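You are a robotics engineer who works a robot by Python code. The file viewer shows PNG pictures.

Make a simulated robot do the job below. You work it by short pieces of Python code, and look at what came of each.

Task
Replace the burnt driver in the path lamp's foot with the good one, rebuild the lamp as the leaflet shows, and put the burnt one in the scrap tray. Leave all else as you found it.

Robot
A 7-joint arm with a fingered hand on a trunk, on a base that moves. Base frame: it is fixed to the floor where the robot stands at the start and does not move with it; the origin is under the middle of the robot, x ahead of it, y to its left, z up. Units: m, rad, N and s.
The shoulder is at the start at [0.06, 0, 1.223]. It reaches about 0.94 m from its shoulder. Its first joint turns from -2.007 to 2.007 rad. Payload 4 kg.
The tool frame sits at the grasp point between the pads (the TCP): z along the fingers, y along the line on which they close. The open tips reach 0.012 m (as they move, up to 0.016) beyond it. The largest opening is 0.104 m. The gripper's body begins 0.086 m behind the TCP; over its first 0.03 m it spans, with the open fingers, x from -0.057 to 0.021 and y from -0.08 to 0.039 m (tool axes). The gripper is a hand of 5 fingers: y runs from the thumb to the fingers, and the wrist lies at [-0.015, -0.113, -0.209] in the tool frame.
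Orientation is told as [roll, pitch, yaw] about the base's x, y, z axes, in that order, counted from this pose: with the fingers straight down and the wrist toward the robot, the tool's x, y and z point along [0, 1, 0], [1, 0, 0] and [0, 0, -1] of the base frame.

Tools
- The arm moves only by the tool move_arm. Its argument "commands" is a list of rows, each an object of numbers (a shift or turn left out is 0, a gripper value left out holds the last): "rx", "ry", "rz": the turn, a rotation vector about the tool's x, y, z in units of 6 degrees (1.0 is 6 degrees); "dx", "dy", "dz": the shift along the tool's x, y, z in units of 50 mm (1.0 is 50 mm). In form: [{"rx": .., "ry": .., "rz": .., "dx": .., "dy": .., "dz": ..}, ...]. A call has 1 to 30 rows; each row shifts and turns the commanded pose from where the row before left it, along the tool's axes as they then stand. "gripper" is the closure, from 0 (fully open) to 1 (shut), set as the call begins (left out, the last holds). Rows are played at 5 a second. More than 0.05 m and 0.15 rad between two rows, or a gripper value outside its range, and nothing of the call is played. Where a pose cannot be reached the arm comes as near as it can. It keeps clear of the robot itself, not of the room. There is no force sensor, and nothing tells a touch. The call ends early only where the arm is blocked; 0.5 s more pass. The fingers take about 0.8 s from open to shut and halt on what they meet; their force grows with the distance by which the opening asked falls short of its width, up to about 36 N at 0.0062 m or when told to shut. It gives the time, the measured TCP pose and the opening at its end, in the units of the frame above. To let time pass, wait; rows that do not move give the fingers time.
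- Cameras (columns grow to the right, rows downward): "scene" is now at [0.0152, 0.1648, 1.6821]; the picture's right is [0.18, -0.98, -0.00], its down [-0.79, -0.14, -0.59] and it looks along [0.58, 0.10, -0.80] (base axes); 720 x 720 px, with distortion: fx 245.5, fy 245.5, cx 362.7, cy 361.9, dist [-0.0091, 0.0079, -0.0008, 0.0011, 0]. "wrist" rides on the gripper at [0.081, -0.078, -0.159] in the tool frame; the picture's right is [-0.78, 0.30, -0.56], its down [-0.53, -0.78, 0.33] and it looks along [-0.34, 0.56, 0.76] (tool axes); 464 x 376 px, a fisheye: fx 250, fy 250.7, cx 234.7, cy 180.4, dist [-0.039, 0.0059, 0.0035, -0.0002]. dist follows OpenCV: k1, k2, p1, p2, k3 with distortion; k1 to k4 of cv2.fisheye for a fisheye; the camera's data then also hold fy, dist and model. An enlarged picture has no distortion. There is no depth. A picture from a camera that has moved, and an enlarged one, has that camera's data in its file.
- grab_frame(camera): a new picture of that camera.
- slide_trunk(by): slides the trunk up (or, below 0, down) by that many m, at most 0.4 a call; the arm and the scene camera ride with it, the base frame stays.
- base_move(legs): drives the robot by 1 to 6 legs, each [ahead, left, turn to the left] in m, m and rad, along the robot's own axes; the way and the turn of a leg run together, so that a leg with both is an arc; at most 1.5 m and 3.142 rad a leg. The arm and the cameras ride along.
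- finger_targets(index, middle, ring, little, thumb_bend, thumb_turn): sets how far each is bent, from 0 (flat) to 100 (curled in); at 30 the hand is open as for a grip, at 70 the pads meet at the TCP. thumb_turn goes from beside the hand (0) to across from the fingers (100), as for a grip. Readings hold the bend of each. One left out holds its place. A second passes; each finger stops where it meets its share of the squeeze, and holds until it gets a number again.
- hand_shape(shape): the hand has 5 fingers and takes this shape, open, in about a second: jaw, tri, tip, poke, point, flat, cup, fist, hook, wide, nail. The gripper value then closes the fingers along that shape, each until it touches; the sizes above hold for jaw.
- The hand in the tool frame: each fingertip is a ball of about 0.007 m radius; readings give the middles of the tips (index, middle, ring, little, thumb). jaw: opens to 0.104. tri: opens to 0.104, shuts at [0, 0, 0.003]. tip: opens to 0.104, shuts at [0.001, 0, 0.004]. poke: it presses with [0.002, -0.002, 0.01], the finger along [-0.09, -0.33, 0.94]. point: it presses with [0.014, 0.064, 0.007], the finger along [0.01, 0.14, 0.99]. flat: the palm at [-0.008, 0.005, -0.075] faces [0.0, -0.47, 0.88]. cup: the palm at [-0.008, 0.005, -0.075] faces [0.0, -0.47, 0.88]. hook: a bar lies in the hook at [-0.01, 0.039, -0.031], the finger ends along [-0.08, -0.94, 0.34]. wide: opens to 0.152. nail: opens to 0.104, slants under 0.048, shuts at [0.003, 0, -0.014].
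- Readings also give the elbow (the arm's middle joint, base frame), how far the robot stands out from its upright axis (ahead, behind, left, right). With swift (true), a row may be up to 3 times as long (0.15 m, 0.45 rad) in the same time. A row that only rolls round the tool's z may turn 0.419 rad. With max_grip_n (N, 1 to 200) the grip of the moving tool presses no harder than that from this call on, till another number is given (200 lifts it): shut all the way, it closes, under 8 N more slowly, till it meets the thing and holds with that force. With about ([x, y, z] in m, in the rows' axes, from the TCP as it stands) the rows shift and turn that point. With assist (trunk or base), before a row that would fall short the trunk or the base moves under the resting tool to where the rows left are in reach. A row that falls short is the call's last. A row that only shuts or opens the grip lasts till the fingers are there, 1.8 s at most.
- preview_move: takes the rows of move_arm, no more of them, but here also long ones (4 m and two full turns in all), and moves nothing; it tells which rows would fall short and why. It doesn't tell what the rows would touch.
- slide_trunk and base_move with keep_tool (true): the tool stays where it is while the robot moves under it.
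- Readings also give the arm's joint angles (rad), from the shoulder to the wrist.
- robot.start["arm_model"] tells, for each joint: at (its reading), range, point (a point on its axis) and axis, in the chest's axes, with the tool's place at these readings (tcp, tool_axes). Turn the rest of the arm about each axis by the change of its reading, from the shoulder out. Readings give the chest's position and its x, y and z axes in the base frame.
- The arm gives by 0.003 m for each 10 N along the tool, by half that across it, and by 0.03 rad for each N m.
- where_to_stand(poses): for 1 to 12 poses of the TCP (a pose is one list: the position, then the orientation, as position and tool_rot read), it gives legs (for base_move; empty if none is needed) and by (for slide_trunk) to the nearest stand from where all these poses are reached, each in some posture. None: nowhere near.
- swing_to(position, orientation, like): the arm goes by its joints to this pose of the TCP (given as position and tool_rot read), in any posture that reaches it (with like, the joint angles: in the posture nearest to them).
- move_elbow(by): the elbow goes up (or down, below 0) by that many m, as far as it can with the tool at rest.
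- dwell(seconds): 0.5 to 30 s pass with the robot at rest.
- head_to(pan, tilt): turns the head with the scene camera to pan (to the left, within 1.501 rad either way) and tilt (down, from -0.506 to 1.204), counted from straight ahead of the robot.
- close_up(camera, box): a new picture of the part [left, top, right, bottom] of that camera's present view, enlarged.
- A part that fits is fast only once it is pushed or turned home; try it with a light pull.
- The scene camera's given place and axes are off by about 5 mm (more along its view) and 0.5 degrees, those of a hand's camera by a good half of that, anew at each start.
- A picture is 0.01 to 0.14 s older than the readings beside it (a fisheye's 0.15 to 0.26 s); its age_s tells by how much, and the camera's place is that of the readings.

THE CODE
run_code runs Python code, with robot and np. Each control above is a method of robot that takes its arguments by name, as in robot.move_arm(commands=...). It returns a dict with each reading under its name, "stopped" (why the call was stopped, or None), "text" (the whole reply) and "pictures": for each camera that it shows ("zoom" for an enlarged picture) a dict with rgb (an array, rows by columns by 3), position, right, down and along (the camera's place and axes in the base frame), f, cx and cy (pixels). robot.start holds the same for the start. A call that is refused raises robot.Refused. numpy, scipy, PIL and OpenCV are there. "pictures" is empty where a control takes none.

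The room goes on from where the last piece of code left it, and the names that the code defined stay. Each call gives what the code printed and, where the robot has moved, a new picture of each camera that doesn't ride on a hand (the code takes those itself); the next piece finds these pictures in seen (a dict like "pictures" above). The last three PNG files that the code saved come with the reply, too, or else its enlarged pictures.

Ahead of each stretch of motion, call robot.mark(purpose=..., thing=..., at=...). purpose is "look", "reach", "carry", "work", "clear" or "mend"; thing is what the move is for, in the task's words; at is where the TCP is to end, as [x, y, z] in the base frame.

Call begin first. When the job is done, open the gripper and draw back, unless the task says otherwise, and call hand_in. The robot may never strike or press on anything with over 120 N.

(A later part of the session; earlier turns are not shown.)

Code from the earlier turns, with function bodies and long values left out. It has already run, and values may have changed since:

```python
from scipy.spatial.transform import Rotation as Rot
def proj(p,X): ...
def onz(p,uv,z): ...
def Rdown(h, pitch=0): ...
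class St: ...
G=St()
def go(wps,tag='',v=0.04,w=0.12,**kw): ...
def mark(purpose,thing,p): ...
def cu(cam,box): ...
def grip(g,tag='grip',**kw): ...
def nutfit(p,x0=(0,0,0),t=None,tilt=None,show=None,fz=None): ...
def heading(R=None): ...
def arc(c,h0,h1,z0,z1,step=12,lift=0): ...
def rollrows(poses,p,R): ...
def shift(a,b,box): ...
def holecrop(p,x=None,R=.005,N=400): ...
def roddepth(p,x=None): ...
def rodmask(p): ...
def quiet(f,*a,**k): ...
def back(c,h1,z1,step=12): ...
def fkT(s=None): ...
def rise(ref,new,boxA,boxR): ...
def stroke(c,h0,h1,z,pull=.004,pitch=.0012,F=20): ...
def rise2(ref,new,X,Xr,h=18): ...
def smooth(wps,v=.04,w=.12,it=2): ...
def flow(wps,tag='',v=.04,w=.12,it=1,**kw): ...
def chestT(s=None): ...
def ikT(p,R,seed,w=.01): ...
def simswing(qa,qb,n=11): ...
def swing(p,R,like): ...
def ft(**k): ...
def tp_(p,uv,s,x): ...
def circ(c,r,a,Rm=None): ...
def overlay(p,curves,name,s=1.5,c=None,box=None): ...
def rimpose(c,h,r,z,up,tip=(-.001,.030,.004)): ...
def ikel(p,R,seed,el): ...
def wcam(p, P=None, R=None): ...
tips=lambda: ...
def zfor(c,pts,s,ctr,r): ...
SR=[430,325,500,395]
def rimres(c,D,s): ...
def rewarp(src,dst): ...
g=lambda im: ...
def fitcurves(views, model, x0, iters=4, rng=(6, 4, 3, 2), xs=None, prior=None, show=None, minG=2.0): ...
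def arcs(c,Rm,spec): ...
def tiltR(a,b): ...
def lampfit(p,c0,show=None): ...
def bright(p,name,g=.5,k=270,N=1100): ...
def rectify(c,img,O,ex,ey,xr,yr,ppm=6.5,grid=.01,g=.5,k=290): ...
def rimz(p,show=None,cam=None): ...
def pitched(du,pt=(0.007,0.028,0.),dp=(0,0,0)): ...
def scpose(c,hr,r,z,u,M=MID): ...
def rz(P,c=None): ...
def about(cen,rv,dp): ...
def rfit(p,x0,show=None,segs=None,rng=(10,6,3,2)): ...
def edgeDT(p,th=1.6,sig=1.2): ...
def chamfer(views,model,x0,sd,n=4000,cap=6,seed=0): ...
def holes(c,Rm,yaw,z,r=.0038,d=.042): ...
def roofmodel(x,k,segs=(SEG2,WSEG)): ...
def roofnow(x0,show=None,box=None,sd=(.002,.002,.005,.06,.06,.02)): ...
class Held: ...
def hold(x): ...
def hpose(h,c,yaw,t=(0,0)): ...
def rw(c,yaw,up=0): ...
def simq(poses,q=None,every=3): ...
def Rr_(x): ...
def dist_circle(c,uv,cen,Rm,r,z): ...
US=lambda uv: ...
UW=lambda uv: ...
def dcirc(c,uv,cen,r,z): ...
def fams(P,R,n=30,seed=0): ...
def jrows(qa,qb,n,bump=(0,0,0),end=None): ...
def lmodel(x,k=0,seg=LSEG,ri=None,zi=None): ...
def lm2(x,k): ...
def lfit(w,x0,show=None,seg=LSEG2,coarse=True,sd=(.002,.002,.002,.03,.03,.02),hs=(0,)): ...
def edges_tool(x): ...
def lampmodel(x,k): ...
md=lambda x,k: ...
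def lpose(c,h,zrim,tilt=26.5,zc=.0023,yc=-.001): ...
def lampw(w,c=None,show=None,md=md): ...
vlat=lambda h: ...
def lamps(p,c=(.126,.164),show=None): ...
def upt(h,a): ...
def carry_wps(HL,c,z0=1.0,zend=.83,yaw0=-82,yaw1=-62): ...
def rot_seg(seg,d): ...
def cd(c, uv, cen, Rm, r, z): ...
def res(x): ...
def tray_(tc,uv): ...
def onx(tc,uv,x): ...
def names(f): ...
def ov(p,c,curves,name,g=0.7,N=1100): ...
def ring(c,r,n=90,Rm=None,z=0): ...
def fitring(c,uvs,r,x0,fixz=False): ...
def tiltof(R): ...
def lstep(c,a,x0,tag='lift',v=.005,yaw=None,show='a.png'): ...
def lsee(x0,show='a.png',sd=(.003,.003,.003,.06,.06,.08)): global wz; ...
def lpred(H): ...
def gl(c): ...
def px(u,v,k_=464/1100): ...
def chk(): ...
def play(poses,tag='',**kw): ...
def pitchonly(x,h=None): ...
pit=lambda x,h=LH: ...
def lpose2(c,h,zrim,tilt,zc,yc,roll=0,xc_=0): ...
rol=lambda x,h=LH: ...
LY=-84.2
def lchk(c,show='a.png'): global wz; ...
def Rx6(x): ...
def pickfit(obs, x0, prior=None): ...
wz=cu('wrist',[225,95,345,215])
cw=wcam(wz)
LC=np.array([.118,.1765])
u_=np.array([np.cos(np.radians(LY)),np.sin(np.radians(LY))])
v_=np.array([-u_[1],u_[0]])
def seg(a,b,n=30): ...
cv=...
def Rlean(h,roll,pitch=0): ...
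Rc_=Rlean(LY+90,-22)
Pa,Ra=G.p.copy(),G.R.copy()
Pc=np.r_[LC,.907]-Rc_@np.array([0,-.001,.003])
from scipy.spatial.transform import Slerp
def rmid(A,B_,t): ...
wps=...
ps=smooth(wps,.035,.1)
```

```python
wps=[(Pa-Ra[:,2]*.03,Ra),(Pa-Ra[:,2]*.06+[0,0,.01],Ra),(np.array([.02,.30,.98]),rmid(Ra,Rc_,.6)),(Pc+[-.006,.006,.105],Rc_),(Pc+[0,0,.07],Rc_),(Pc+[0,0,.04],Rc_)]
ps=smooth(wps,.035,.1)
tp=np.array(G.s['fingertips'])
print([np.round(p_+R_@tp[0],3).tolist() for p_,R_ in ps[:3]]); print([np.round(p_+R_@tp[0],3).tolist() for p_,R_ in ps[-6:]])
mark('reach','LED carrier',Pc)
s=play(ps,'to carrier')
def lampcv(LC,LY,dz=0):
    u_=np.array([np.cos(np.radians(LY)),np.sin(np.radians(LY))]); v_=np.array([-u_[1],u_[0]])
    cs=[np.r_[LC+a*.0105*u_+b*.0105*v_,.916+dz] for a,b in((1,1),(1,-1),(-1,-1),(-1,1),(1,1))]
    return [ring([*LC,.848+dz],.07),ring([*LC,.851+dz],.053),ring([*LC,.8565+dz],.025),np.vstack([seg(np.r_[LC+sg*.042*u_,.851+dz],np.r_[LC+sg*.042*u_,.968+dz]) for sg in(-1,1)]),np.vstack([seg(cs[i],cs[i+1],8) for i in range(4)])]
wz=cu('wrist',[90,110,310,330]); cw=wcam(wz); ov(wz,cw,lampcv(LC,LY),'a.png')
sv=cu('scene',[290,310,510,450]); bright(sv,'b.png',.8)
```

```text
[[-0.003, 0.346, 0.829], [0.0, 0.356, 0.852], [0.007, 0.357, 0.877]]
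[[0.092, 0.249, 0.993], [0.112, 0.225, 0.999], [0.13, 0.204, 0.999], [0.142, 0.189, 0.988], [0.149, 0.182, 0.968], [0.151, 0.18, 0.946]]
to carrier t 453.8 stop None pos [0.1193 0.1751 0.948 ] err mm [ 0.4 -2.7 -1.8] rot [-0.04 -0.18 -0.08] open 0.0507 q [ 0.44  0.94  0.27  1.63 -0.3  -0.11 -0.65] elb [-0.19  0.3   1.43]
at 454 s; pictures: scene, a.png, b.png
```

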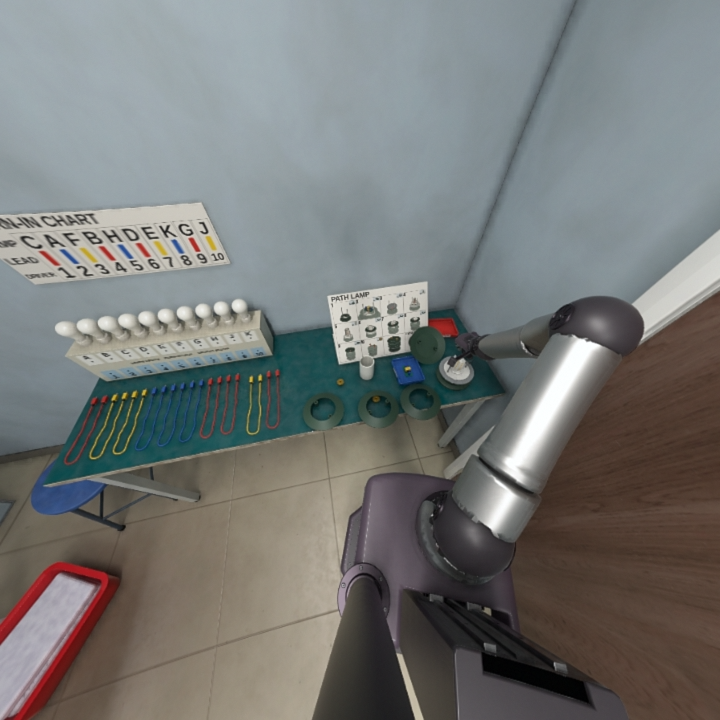

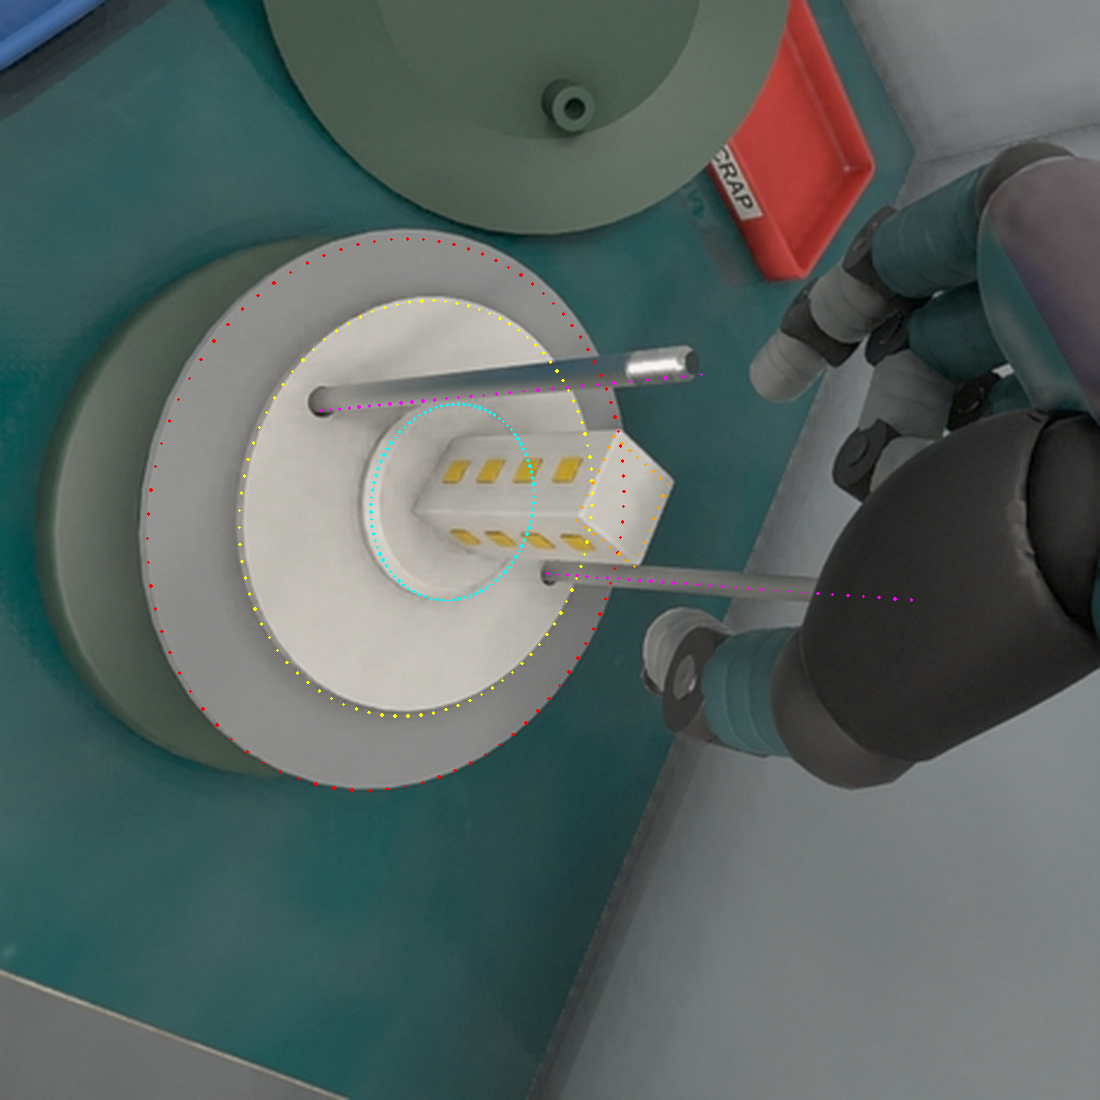

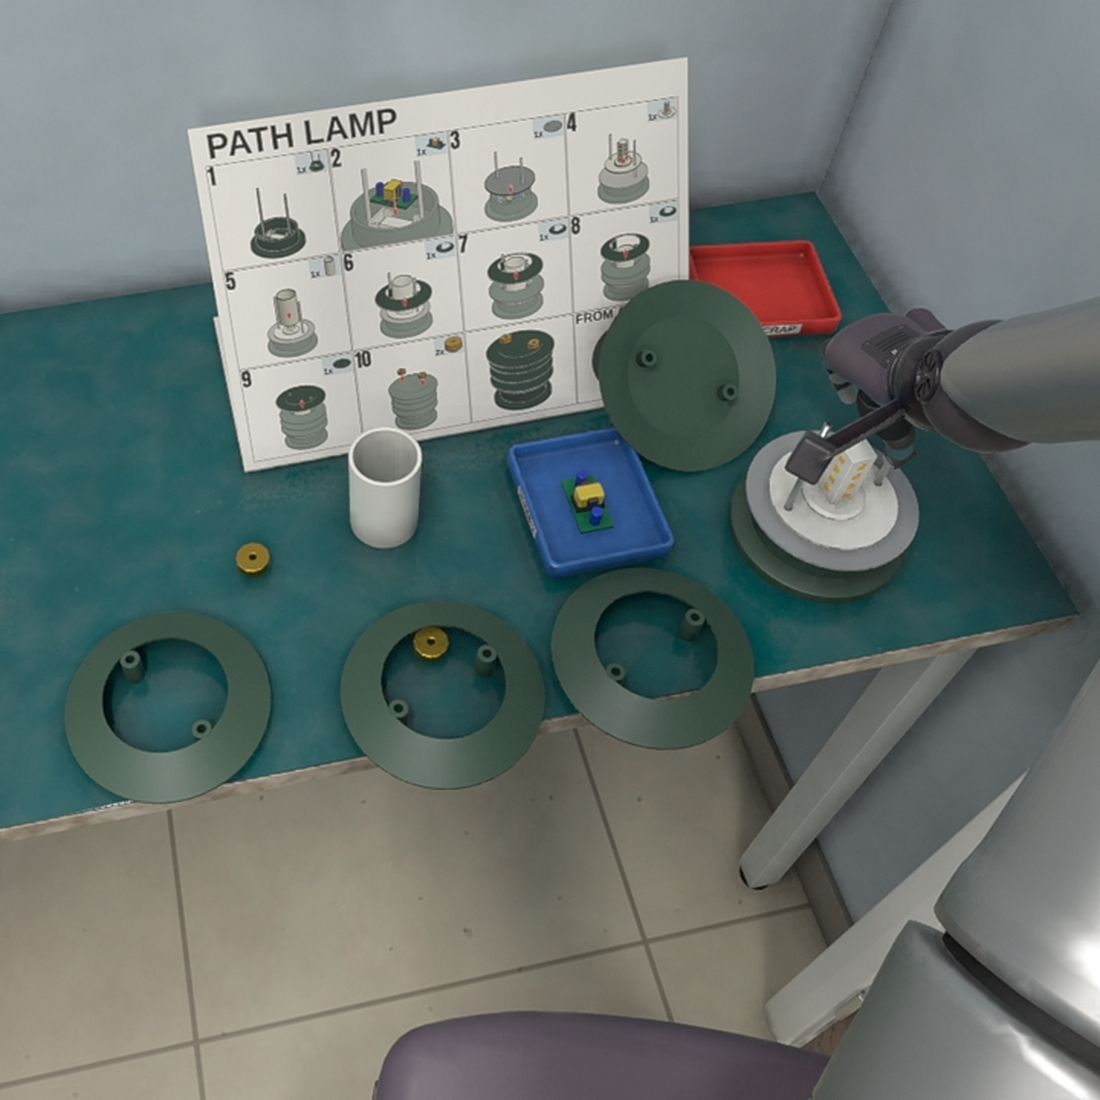

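```python
cs=np.array([onz(cw,px(*u),.916) for u in [(620,431),(674,484),(636,566),(581,516)]]); print(np.round(cs,4),np.linalg.norm(cs-np.roll(cs,1,0),axis=1))
hs=np.array([onz(cw,px(*u),.851) for u in [(321,402),(549,573)]]); print(hs,np.linalg.norm(hs[0]-hs[1]),np.degrees(np.arctan2(*(hs[1]-hs[0])[[1,0]])))
LCc=cs.mean(0)[:2]
Pc=np.r_[LCc,.906]-Rc_@np.array([0.0005,-.001,.003])
s=go([(Pc,Rc_)],'down',v=.012,gripper=.6)
wz=cu('wrist',[120,90,340,310]); cw=wcam(wz); ov(wz,cw,lampcv(LCc,LY),'a.png')
sv=cu('scene',SR); bright(sv,'b.png',.6)
```

```text
[[0.1295 0.1871 0.916 ]
 [0.131  0.1651 0.916 ]
 [0.1089 0.1645 0.916 ]
 [0.1079 0.1852 0.916 ]] [0.0216 0.022  0.0221 0.0207]
[[0.1153 0.2194 0.851 ]
 [0.1226 0.1343 0.851 ]] 0.08547933254857507 -85.1127292739168
down t 455.2 stop None pos [0.1199 0.1757 0.9064] err mm [-0.4 -0.5 -2.6] rot [-0.05 -0.06 -0.08] open 0.0421 q [ 0.41  1.03  0.24  1.59 -0.3  -0.18 -0.66] elb [-0.18  0.29  1.4 ]
at 455 s; pictures: scene, a.png, b.png
```

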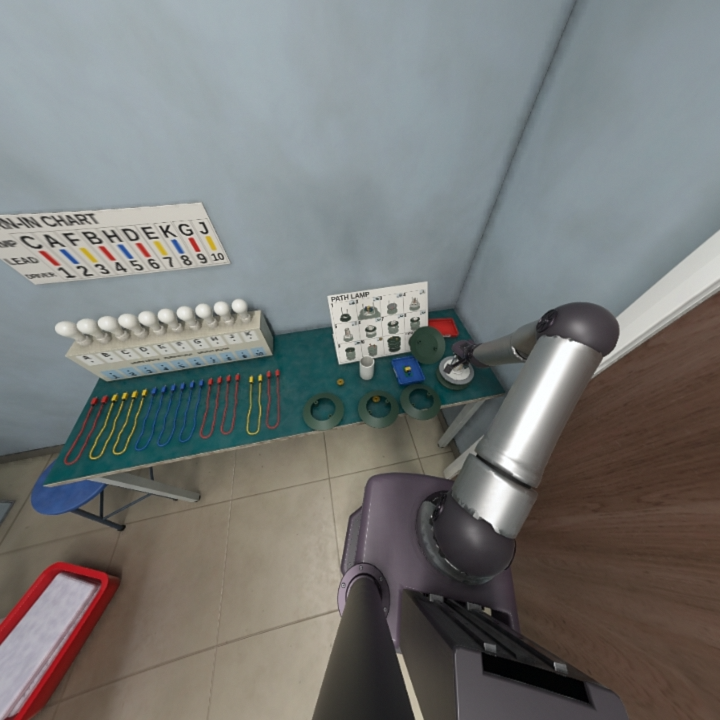

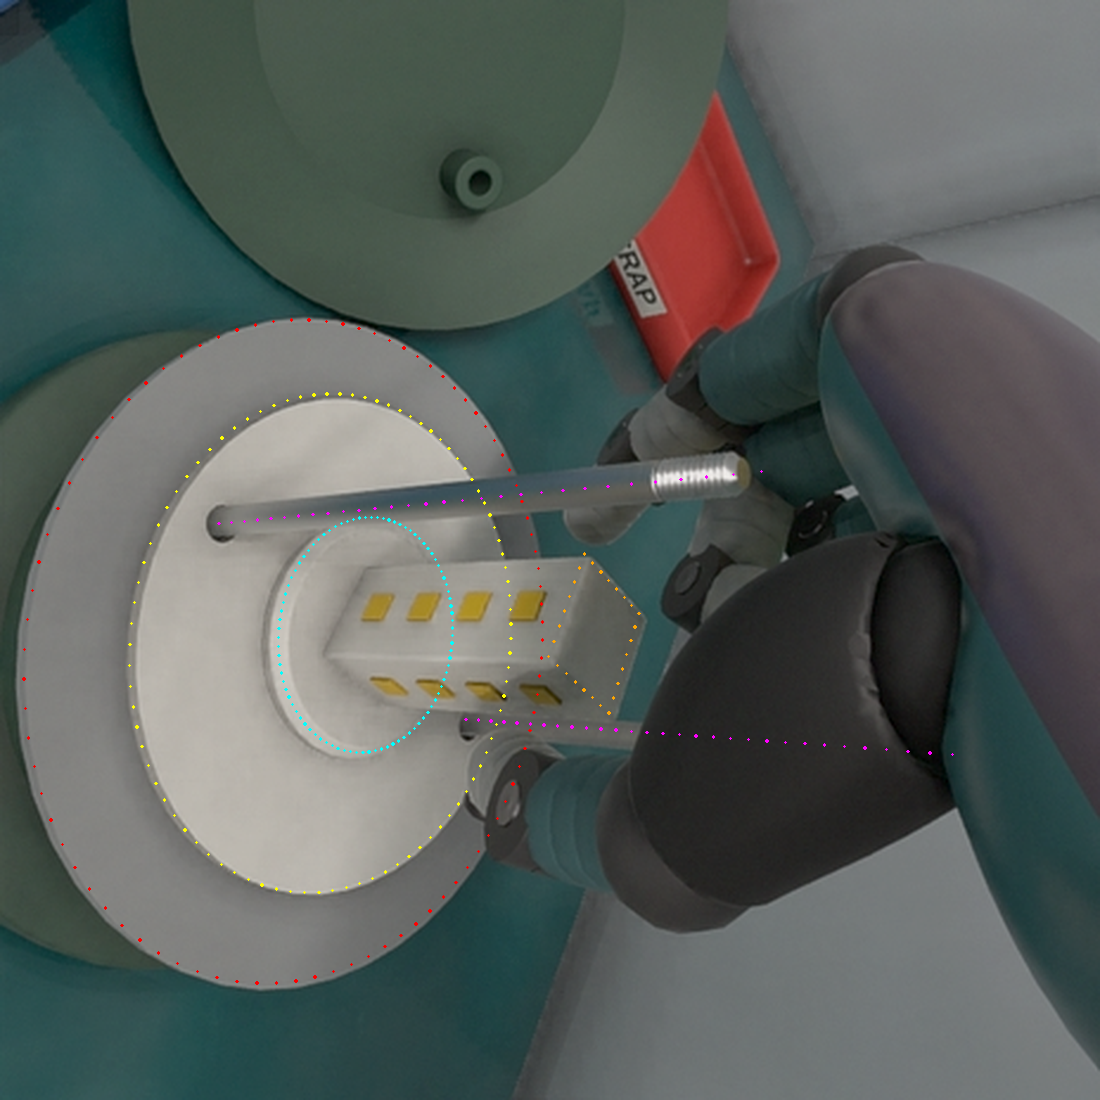

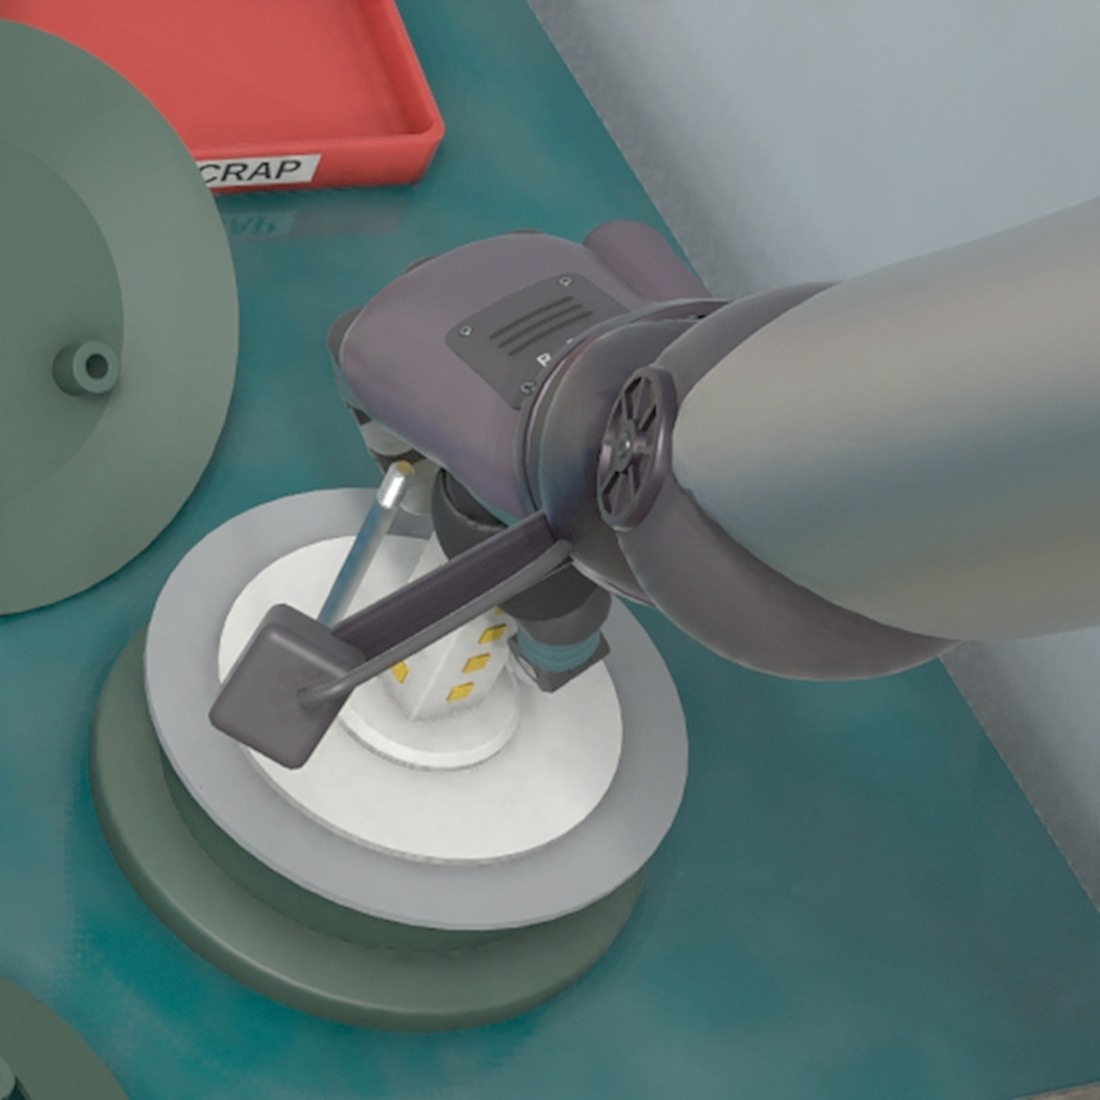

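```python
s=grip(1.0,max_grip_n=12)
mark('carry','LED carrier',[.21,.77,.865])
s=go([(Pc+[0,0,.03],Rc_)],'lift',v=.01)
wz=cu('wrist',[90,110,310,330]); cw=wcam(wz); 
cvs=lampcv(LCc,LY); cv2_=lampcv(LCc,LY,.03)
ov(wz,cw,[cvs[0],cv2_[1],cv2_[2],cvs[3],cv2_[4]],'a.png')
sv=cu('scene',SR); bright(sv,'b.png',.6)
```

```text
grip t 457.3 stop None pos [0.1201 0.1758 0.9067] err mm [-0.2 -0.5 -2.3] rot [-0.04 -0.18 -0.08] open 0.0137 q [ 0.41  1.03  0.24  1.59 -0.3  -0.18 -0.66] elb [-0.18  0.29  1.4 ]
   tips [[0.0006, 0.0122, 0.005], [-0.0081, -0.003, -0.0523], [-0.0249, -0.0071, -0.0614], [-0.036, -0.0063, -0.0674], [0.0, -0.0197, 0.0029]] [64.0, 97.0, 99.0, 100.0, 62.0, 100.0]
lift t 458.7 stop None pos [0.1203 0.1754 0.9378] err mm [ 0.1 -0.8 -1.2] rot [-0.04 -0.18 -0.08] open 0.0136 q [ 0.43  0.96  0.26  1.62 -0.31 -0.13 -0.65] elb [-0.19  0.3   1.43]
at 459 s; pictures: scene, a.png, b.png
```

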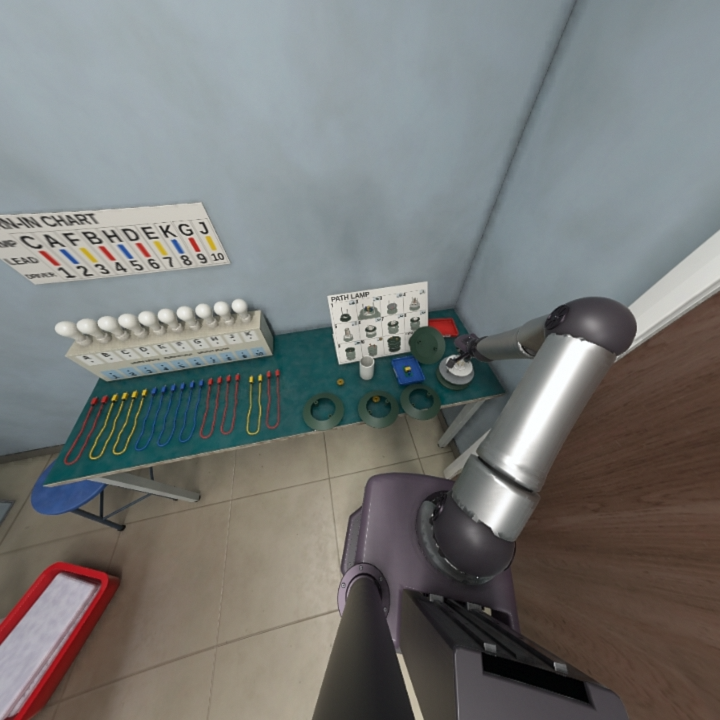

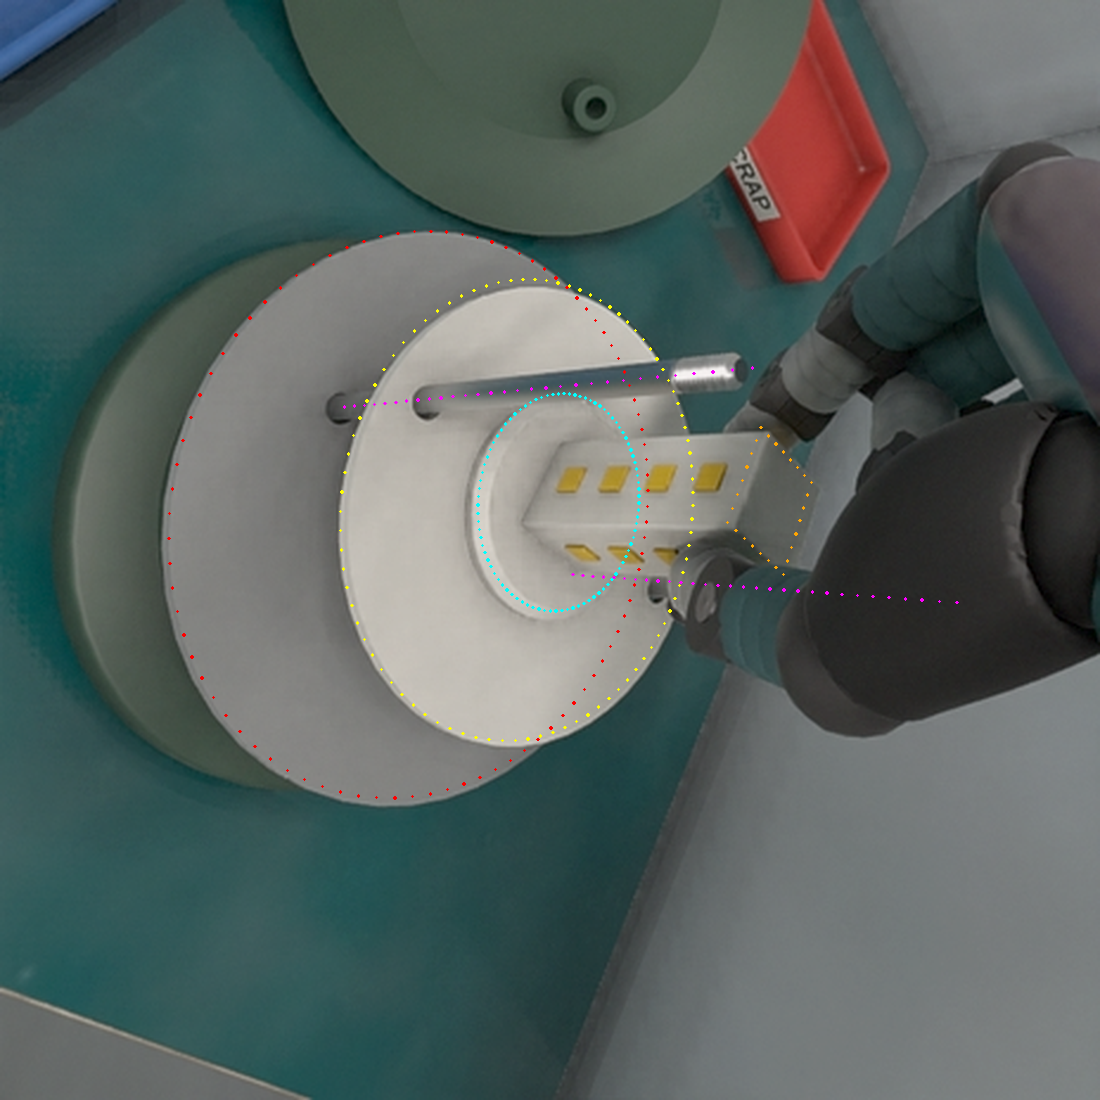

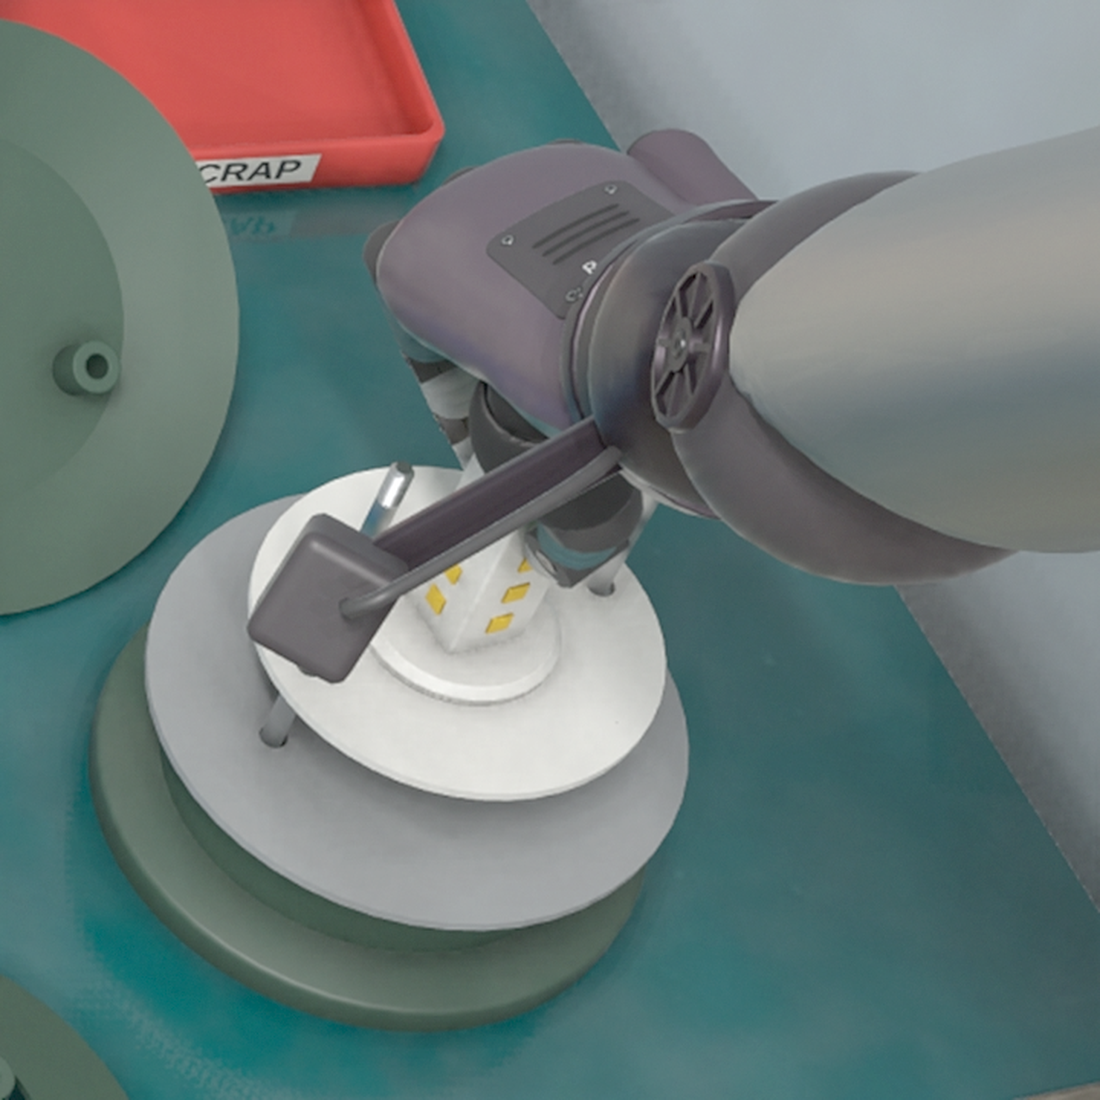

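```python
s=go([(Pc+[0,0,.138],Rc_)],'lift',v=.018)
wz=cu('wrist',[70,110,290,330]); cw=wcam(wz); 
cv2_=lampcv(LCc,LY,.138)
ov(wz,cw,[cvs[0],cv2_[1],cv2_[2],cvs[3],cv2_[4]],'a.png')
sv=cu('scene',[420,300,515,395]); bright(sv,'b.png',.6)
```

```text
lift t 460.7 stop None pos [0.1177 0.1752 1.0453] err mm [-2.6 -1.1 -1.7] rot [ 0.03  0.29 -0.08] open 0.0137 q [ 0.52  0.73  0.39  1.65 -0.31  0.1  -0.64] elb [-0.24  0.32  1.48]
at 461 s; pictures: scene, a.png, b.png
```

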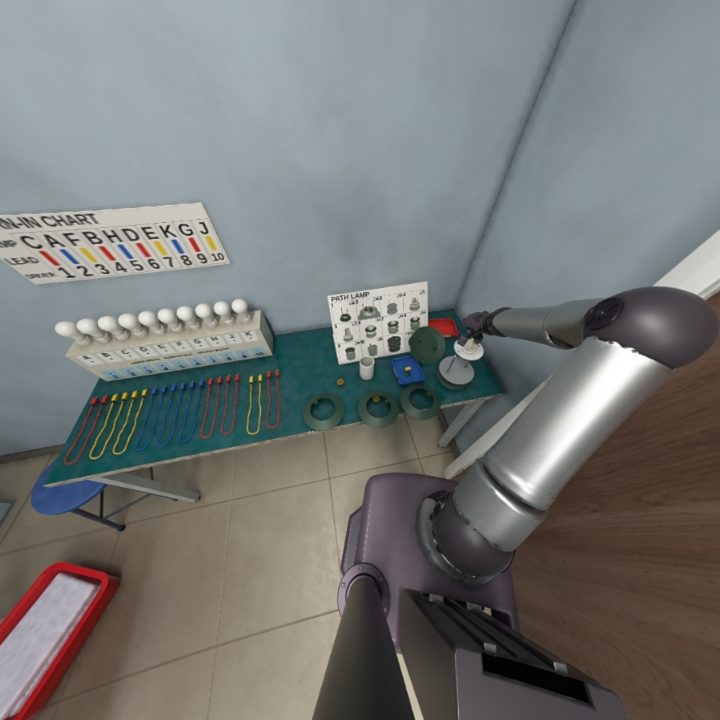

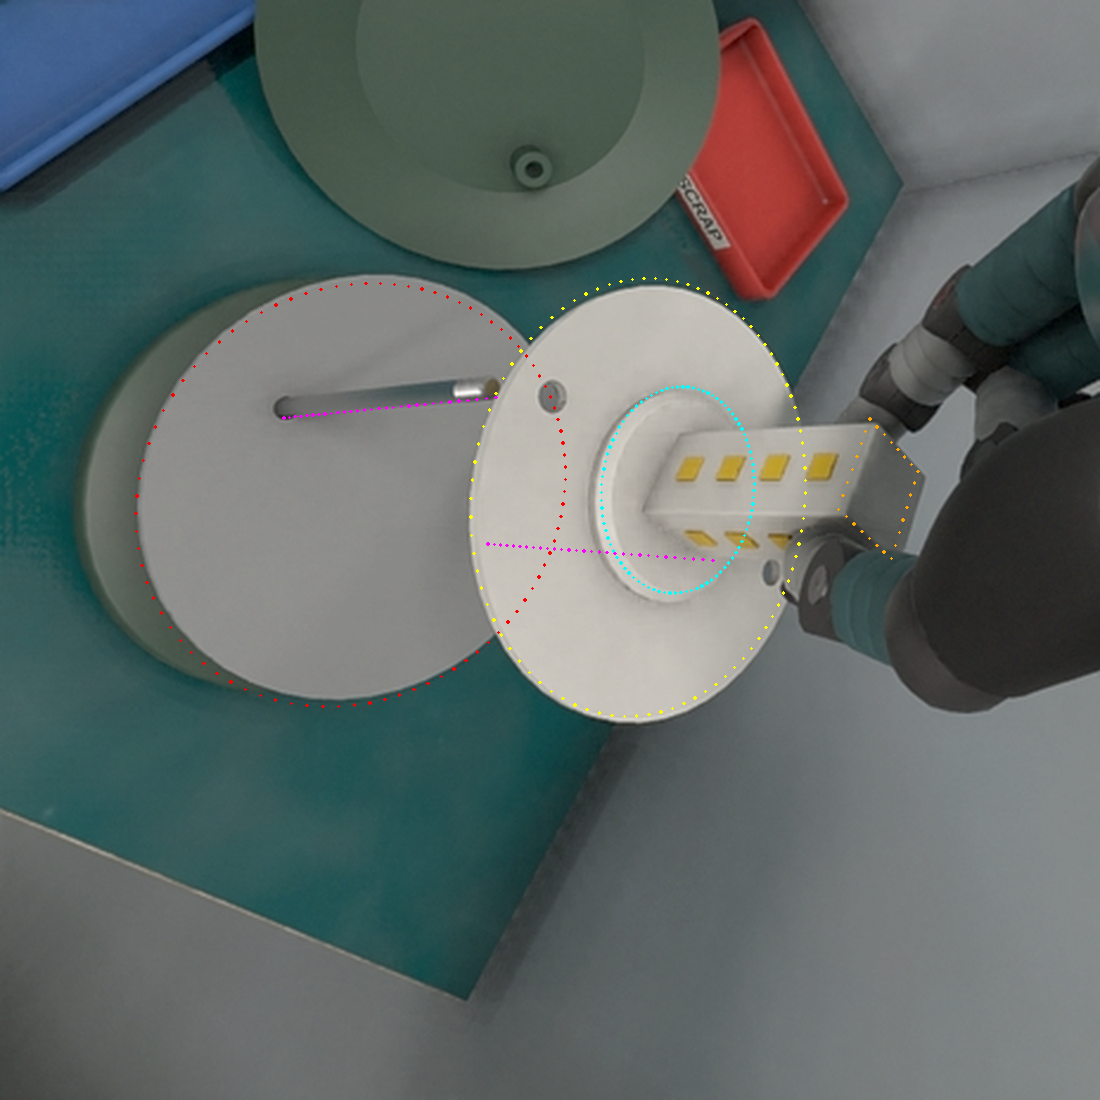

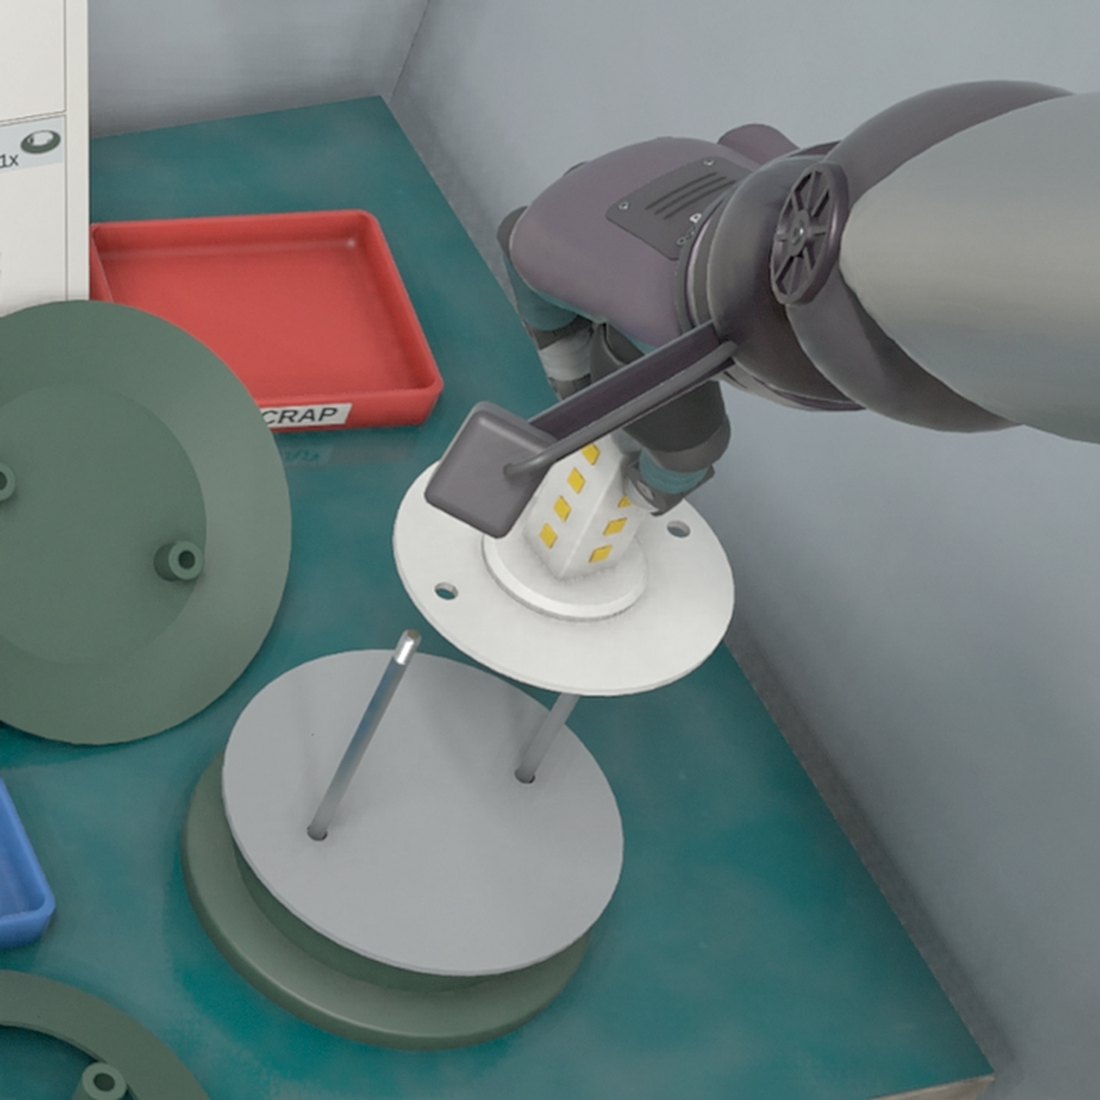

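```python
CAR=np.array([.215,.765]); Rcp=Rlean(20,-22)
Pcp=np.r_[CAR,.861]-Rcp@np.array([0.0005,-.001,.003])
wps=[(np.array([.135,.28,1.048]),Rlean(8,-22)),(np.array([.19,.62,1.015]),Rlean(17,-22)),(Pcp+[-.002,-.01,.075],Rcp),(Pcp+[0,0,.04],Rcp),(Pcp+[0,0,.011],Rcp)]
ps=smooth(wps,.04,.08); simq(ps,every=5)
print([np.round(p_,3).tolist() for p_,_ in ps if .45<p_[1]<.66])
s=play(ps,'carry')
wz=cu('wrist',[70,110,290,330]); cw=wcam(wz)
cv2_=lampcv(CAR,-70,-.045+.011)
ov(wz,cw,[cv2_[1],cv2_[2],cv2_[4]],'a.png')
sv=cu('scene',[280,340,350,410]); bright(sv,'b.png',.6)
```

```text
0 [0.124 0.203 1.047] [ 0.43  0.7   0.33  1.69 -0.29  0.06 -0.59] 0.0 elb [-0.23  0.34  1.49] wr [0.   0.25 1.25]
5 [0.153 0.391 1.037] [-0.33  0.62 -0.15  1.85 -0.05 -0.05 -0.41] 0.0 elb [-0.18  0.5   1.51] wr [0.03 0.43 1.24]
10 [0.184 0.586 1.017] [-1.02  0.8  -0.53  1.72  0.19  0.04 -0.22] 0.0 elb [-0.18  0.65  1.47] wr [0.06 0.62 1.22]
15 [0.213 0.748 0.928] [-1.3   1.2  -0.67  1.34  0.32  0.18  0.03] 0.0 elb [-0.19  0.76  1.35] wr [0.08 0.77 1.13]
17 [0.216 0.766 0.875] [-1.31  1.35 -0.69  1.24  0.35  0.17  0.1 ] 0.0 elb [-0.18  0.78  1.3 ] wr [0.09 0.79 1.07]
[[0.166, 0.469, 1.03], [0.172, 0.508, 1.026], [0.178, 0.547, 1.022], [0.184, 0.586, 1.017], [0.191, 0.623, 1.007], [0.197, 0.658, 0.993]]
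carry t 465.7 stop None pos [0.2177 0.7662 0.873 ] err mm [ 2.   0.2 -2. ] rot [-0.3   0.14  0.04] open 0.0137 q [-1.31  1.35 -0.7   1.24  0.39  0.18  0.06] elb [-0.19  0.78  1.3 ]
at 466 s; pictures: scene, a.png, b.png
```

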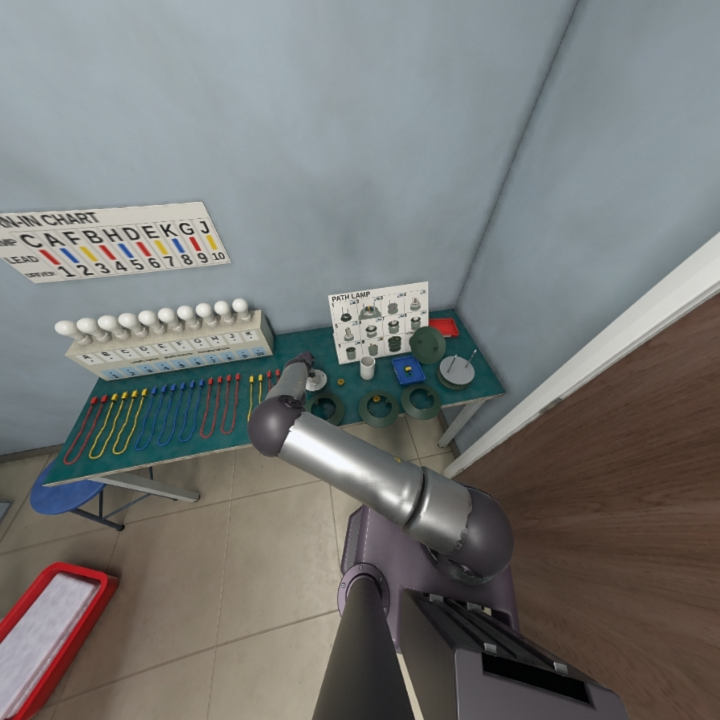

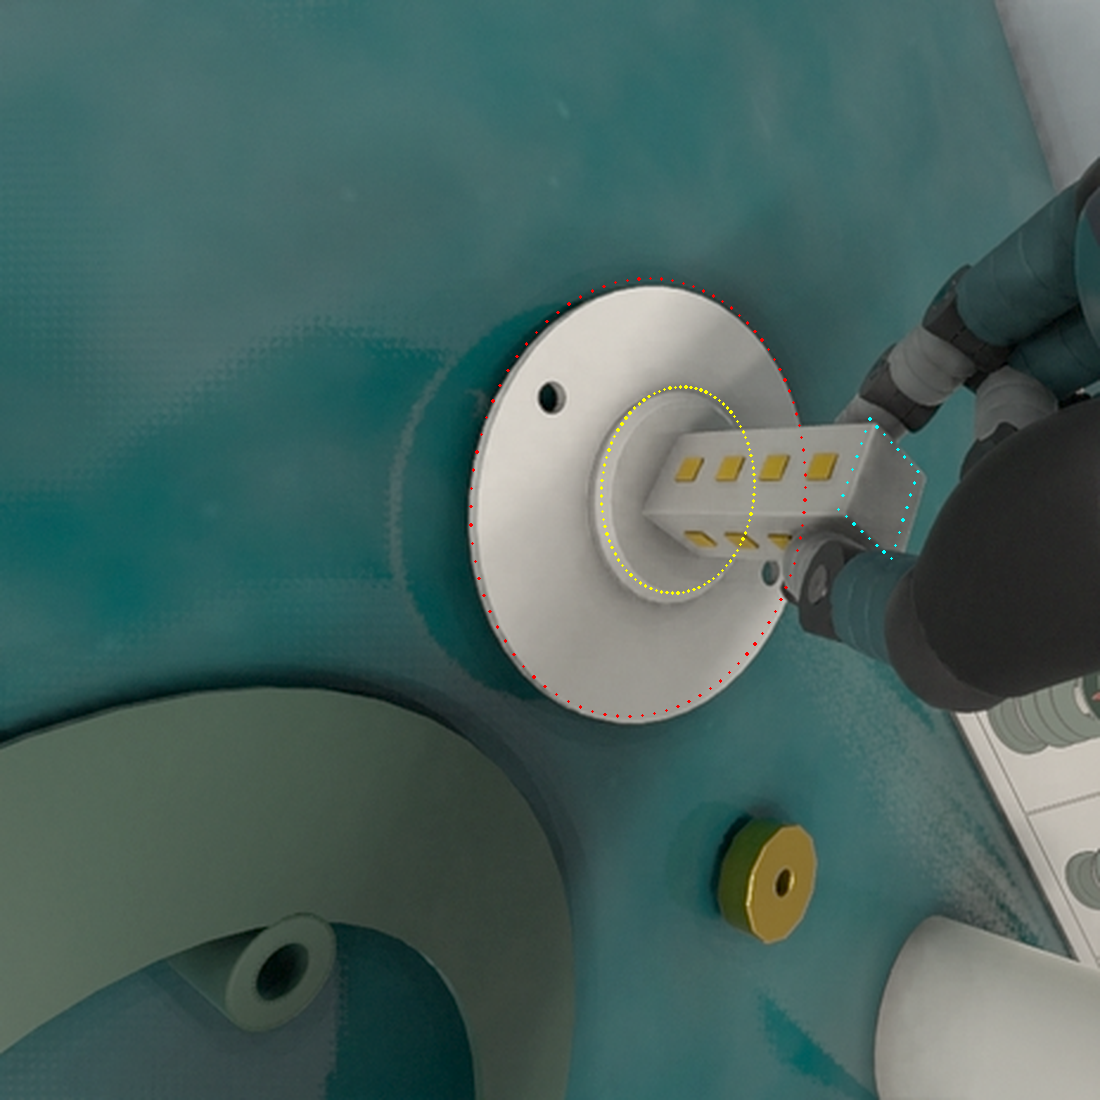

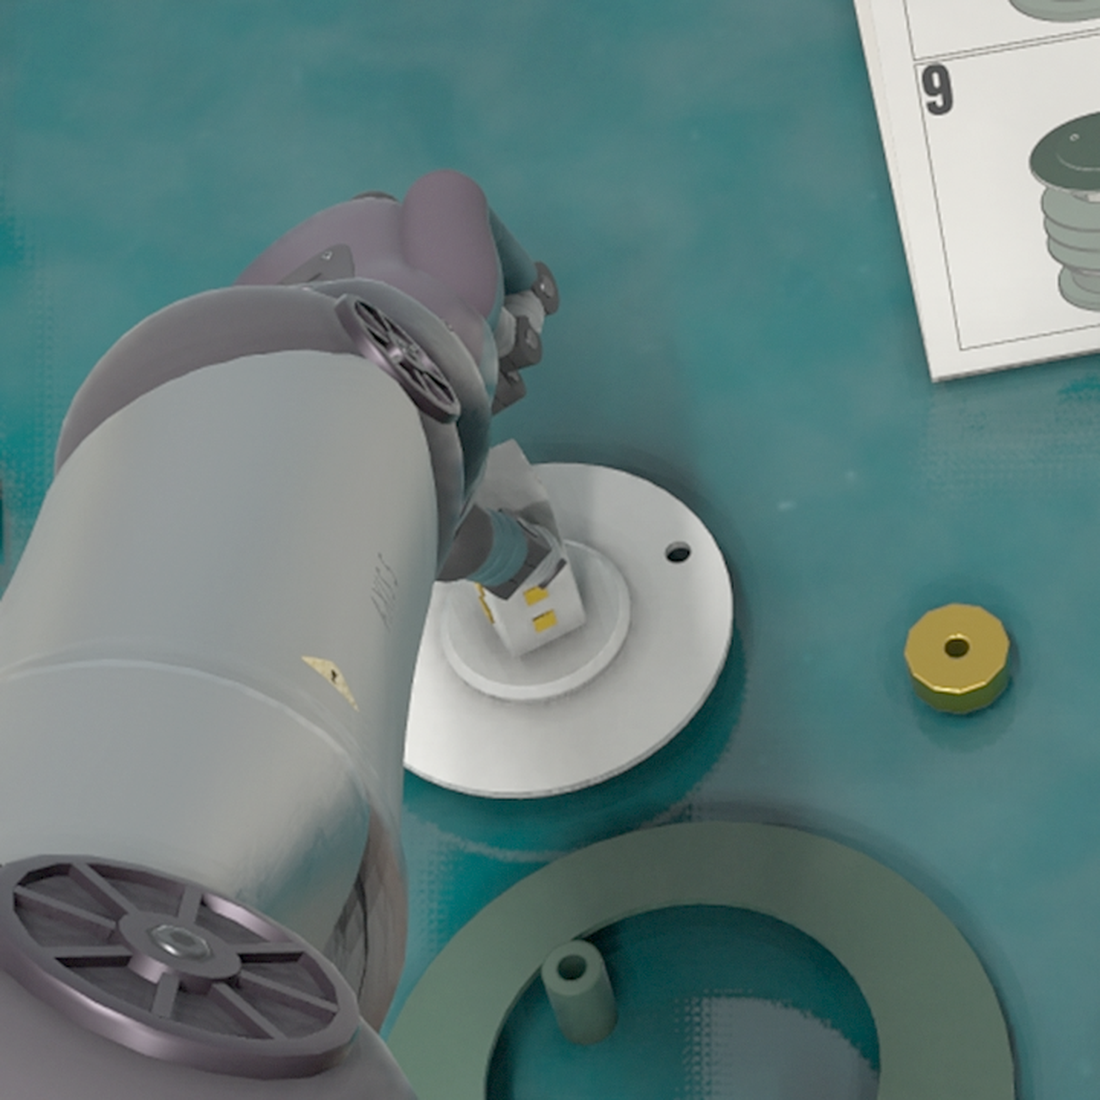

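```python
k_=1100/464
zs=np.arange(.775,.82,.002); xs=[((proj(cw,ring([*CAR,z_],.0525,180))+.5)*k_)[:,0].min() for z_ in zs]
zb=np.interp(469,xs,zs); zr=np.interp(402,xs,zs); gap=(zb-zr)/2; print(zb,zr,gap)
assert .006<gap<.018
s=go([(G.p+[0,0,-gap],G.R)],'set down',v=.006)
CAR_P,CAR_R=G.p.copy(),G.R.copy()
wz=cu('wrist',[70,110,290,330]); bright(wz,'a.png',.7)
```

```text
0.8154644207997402 0.7882887363049561 0.013587842247392068
set down t 466.9 stop None pos [0.2157 0.7661 0.861 ] err mm [-0.1  0.1 -0.4] rot [-0.26  0.03  0.04] open 0.0137 q [-1.31  1.38 -0.7   1.23  0.4   0.16  0.07] elb [-0.18  0.78  1.29]
at 467 s; pictures: scene, a.png
```

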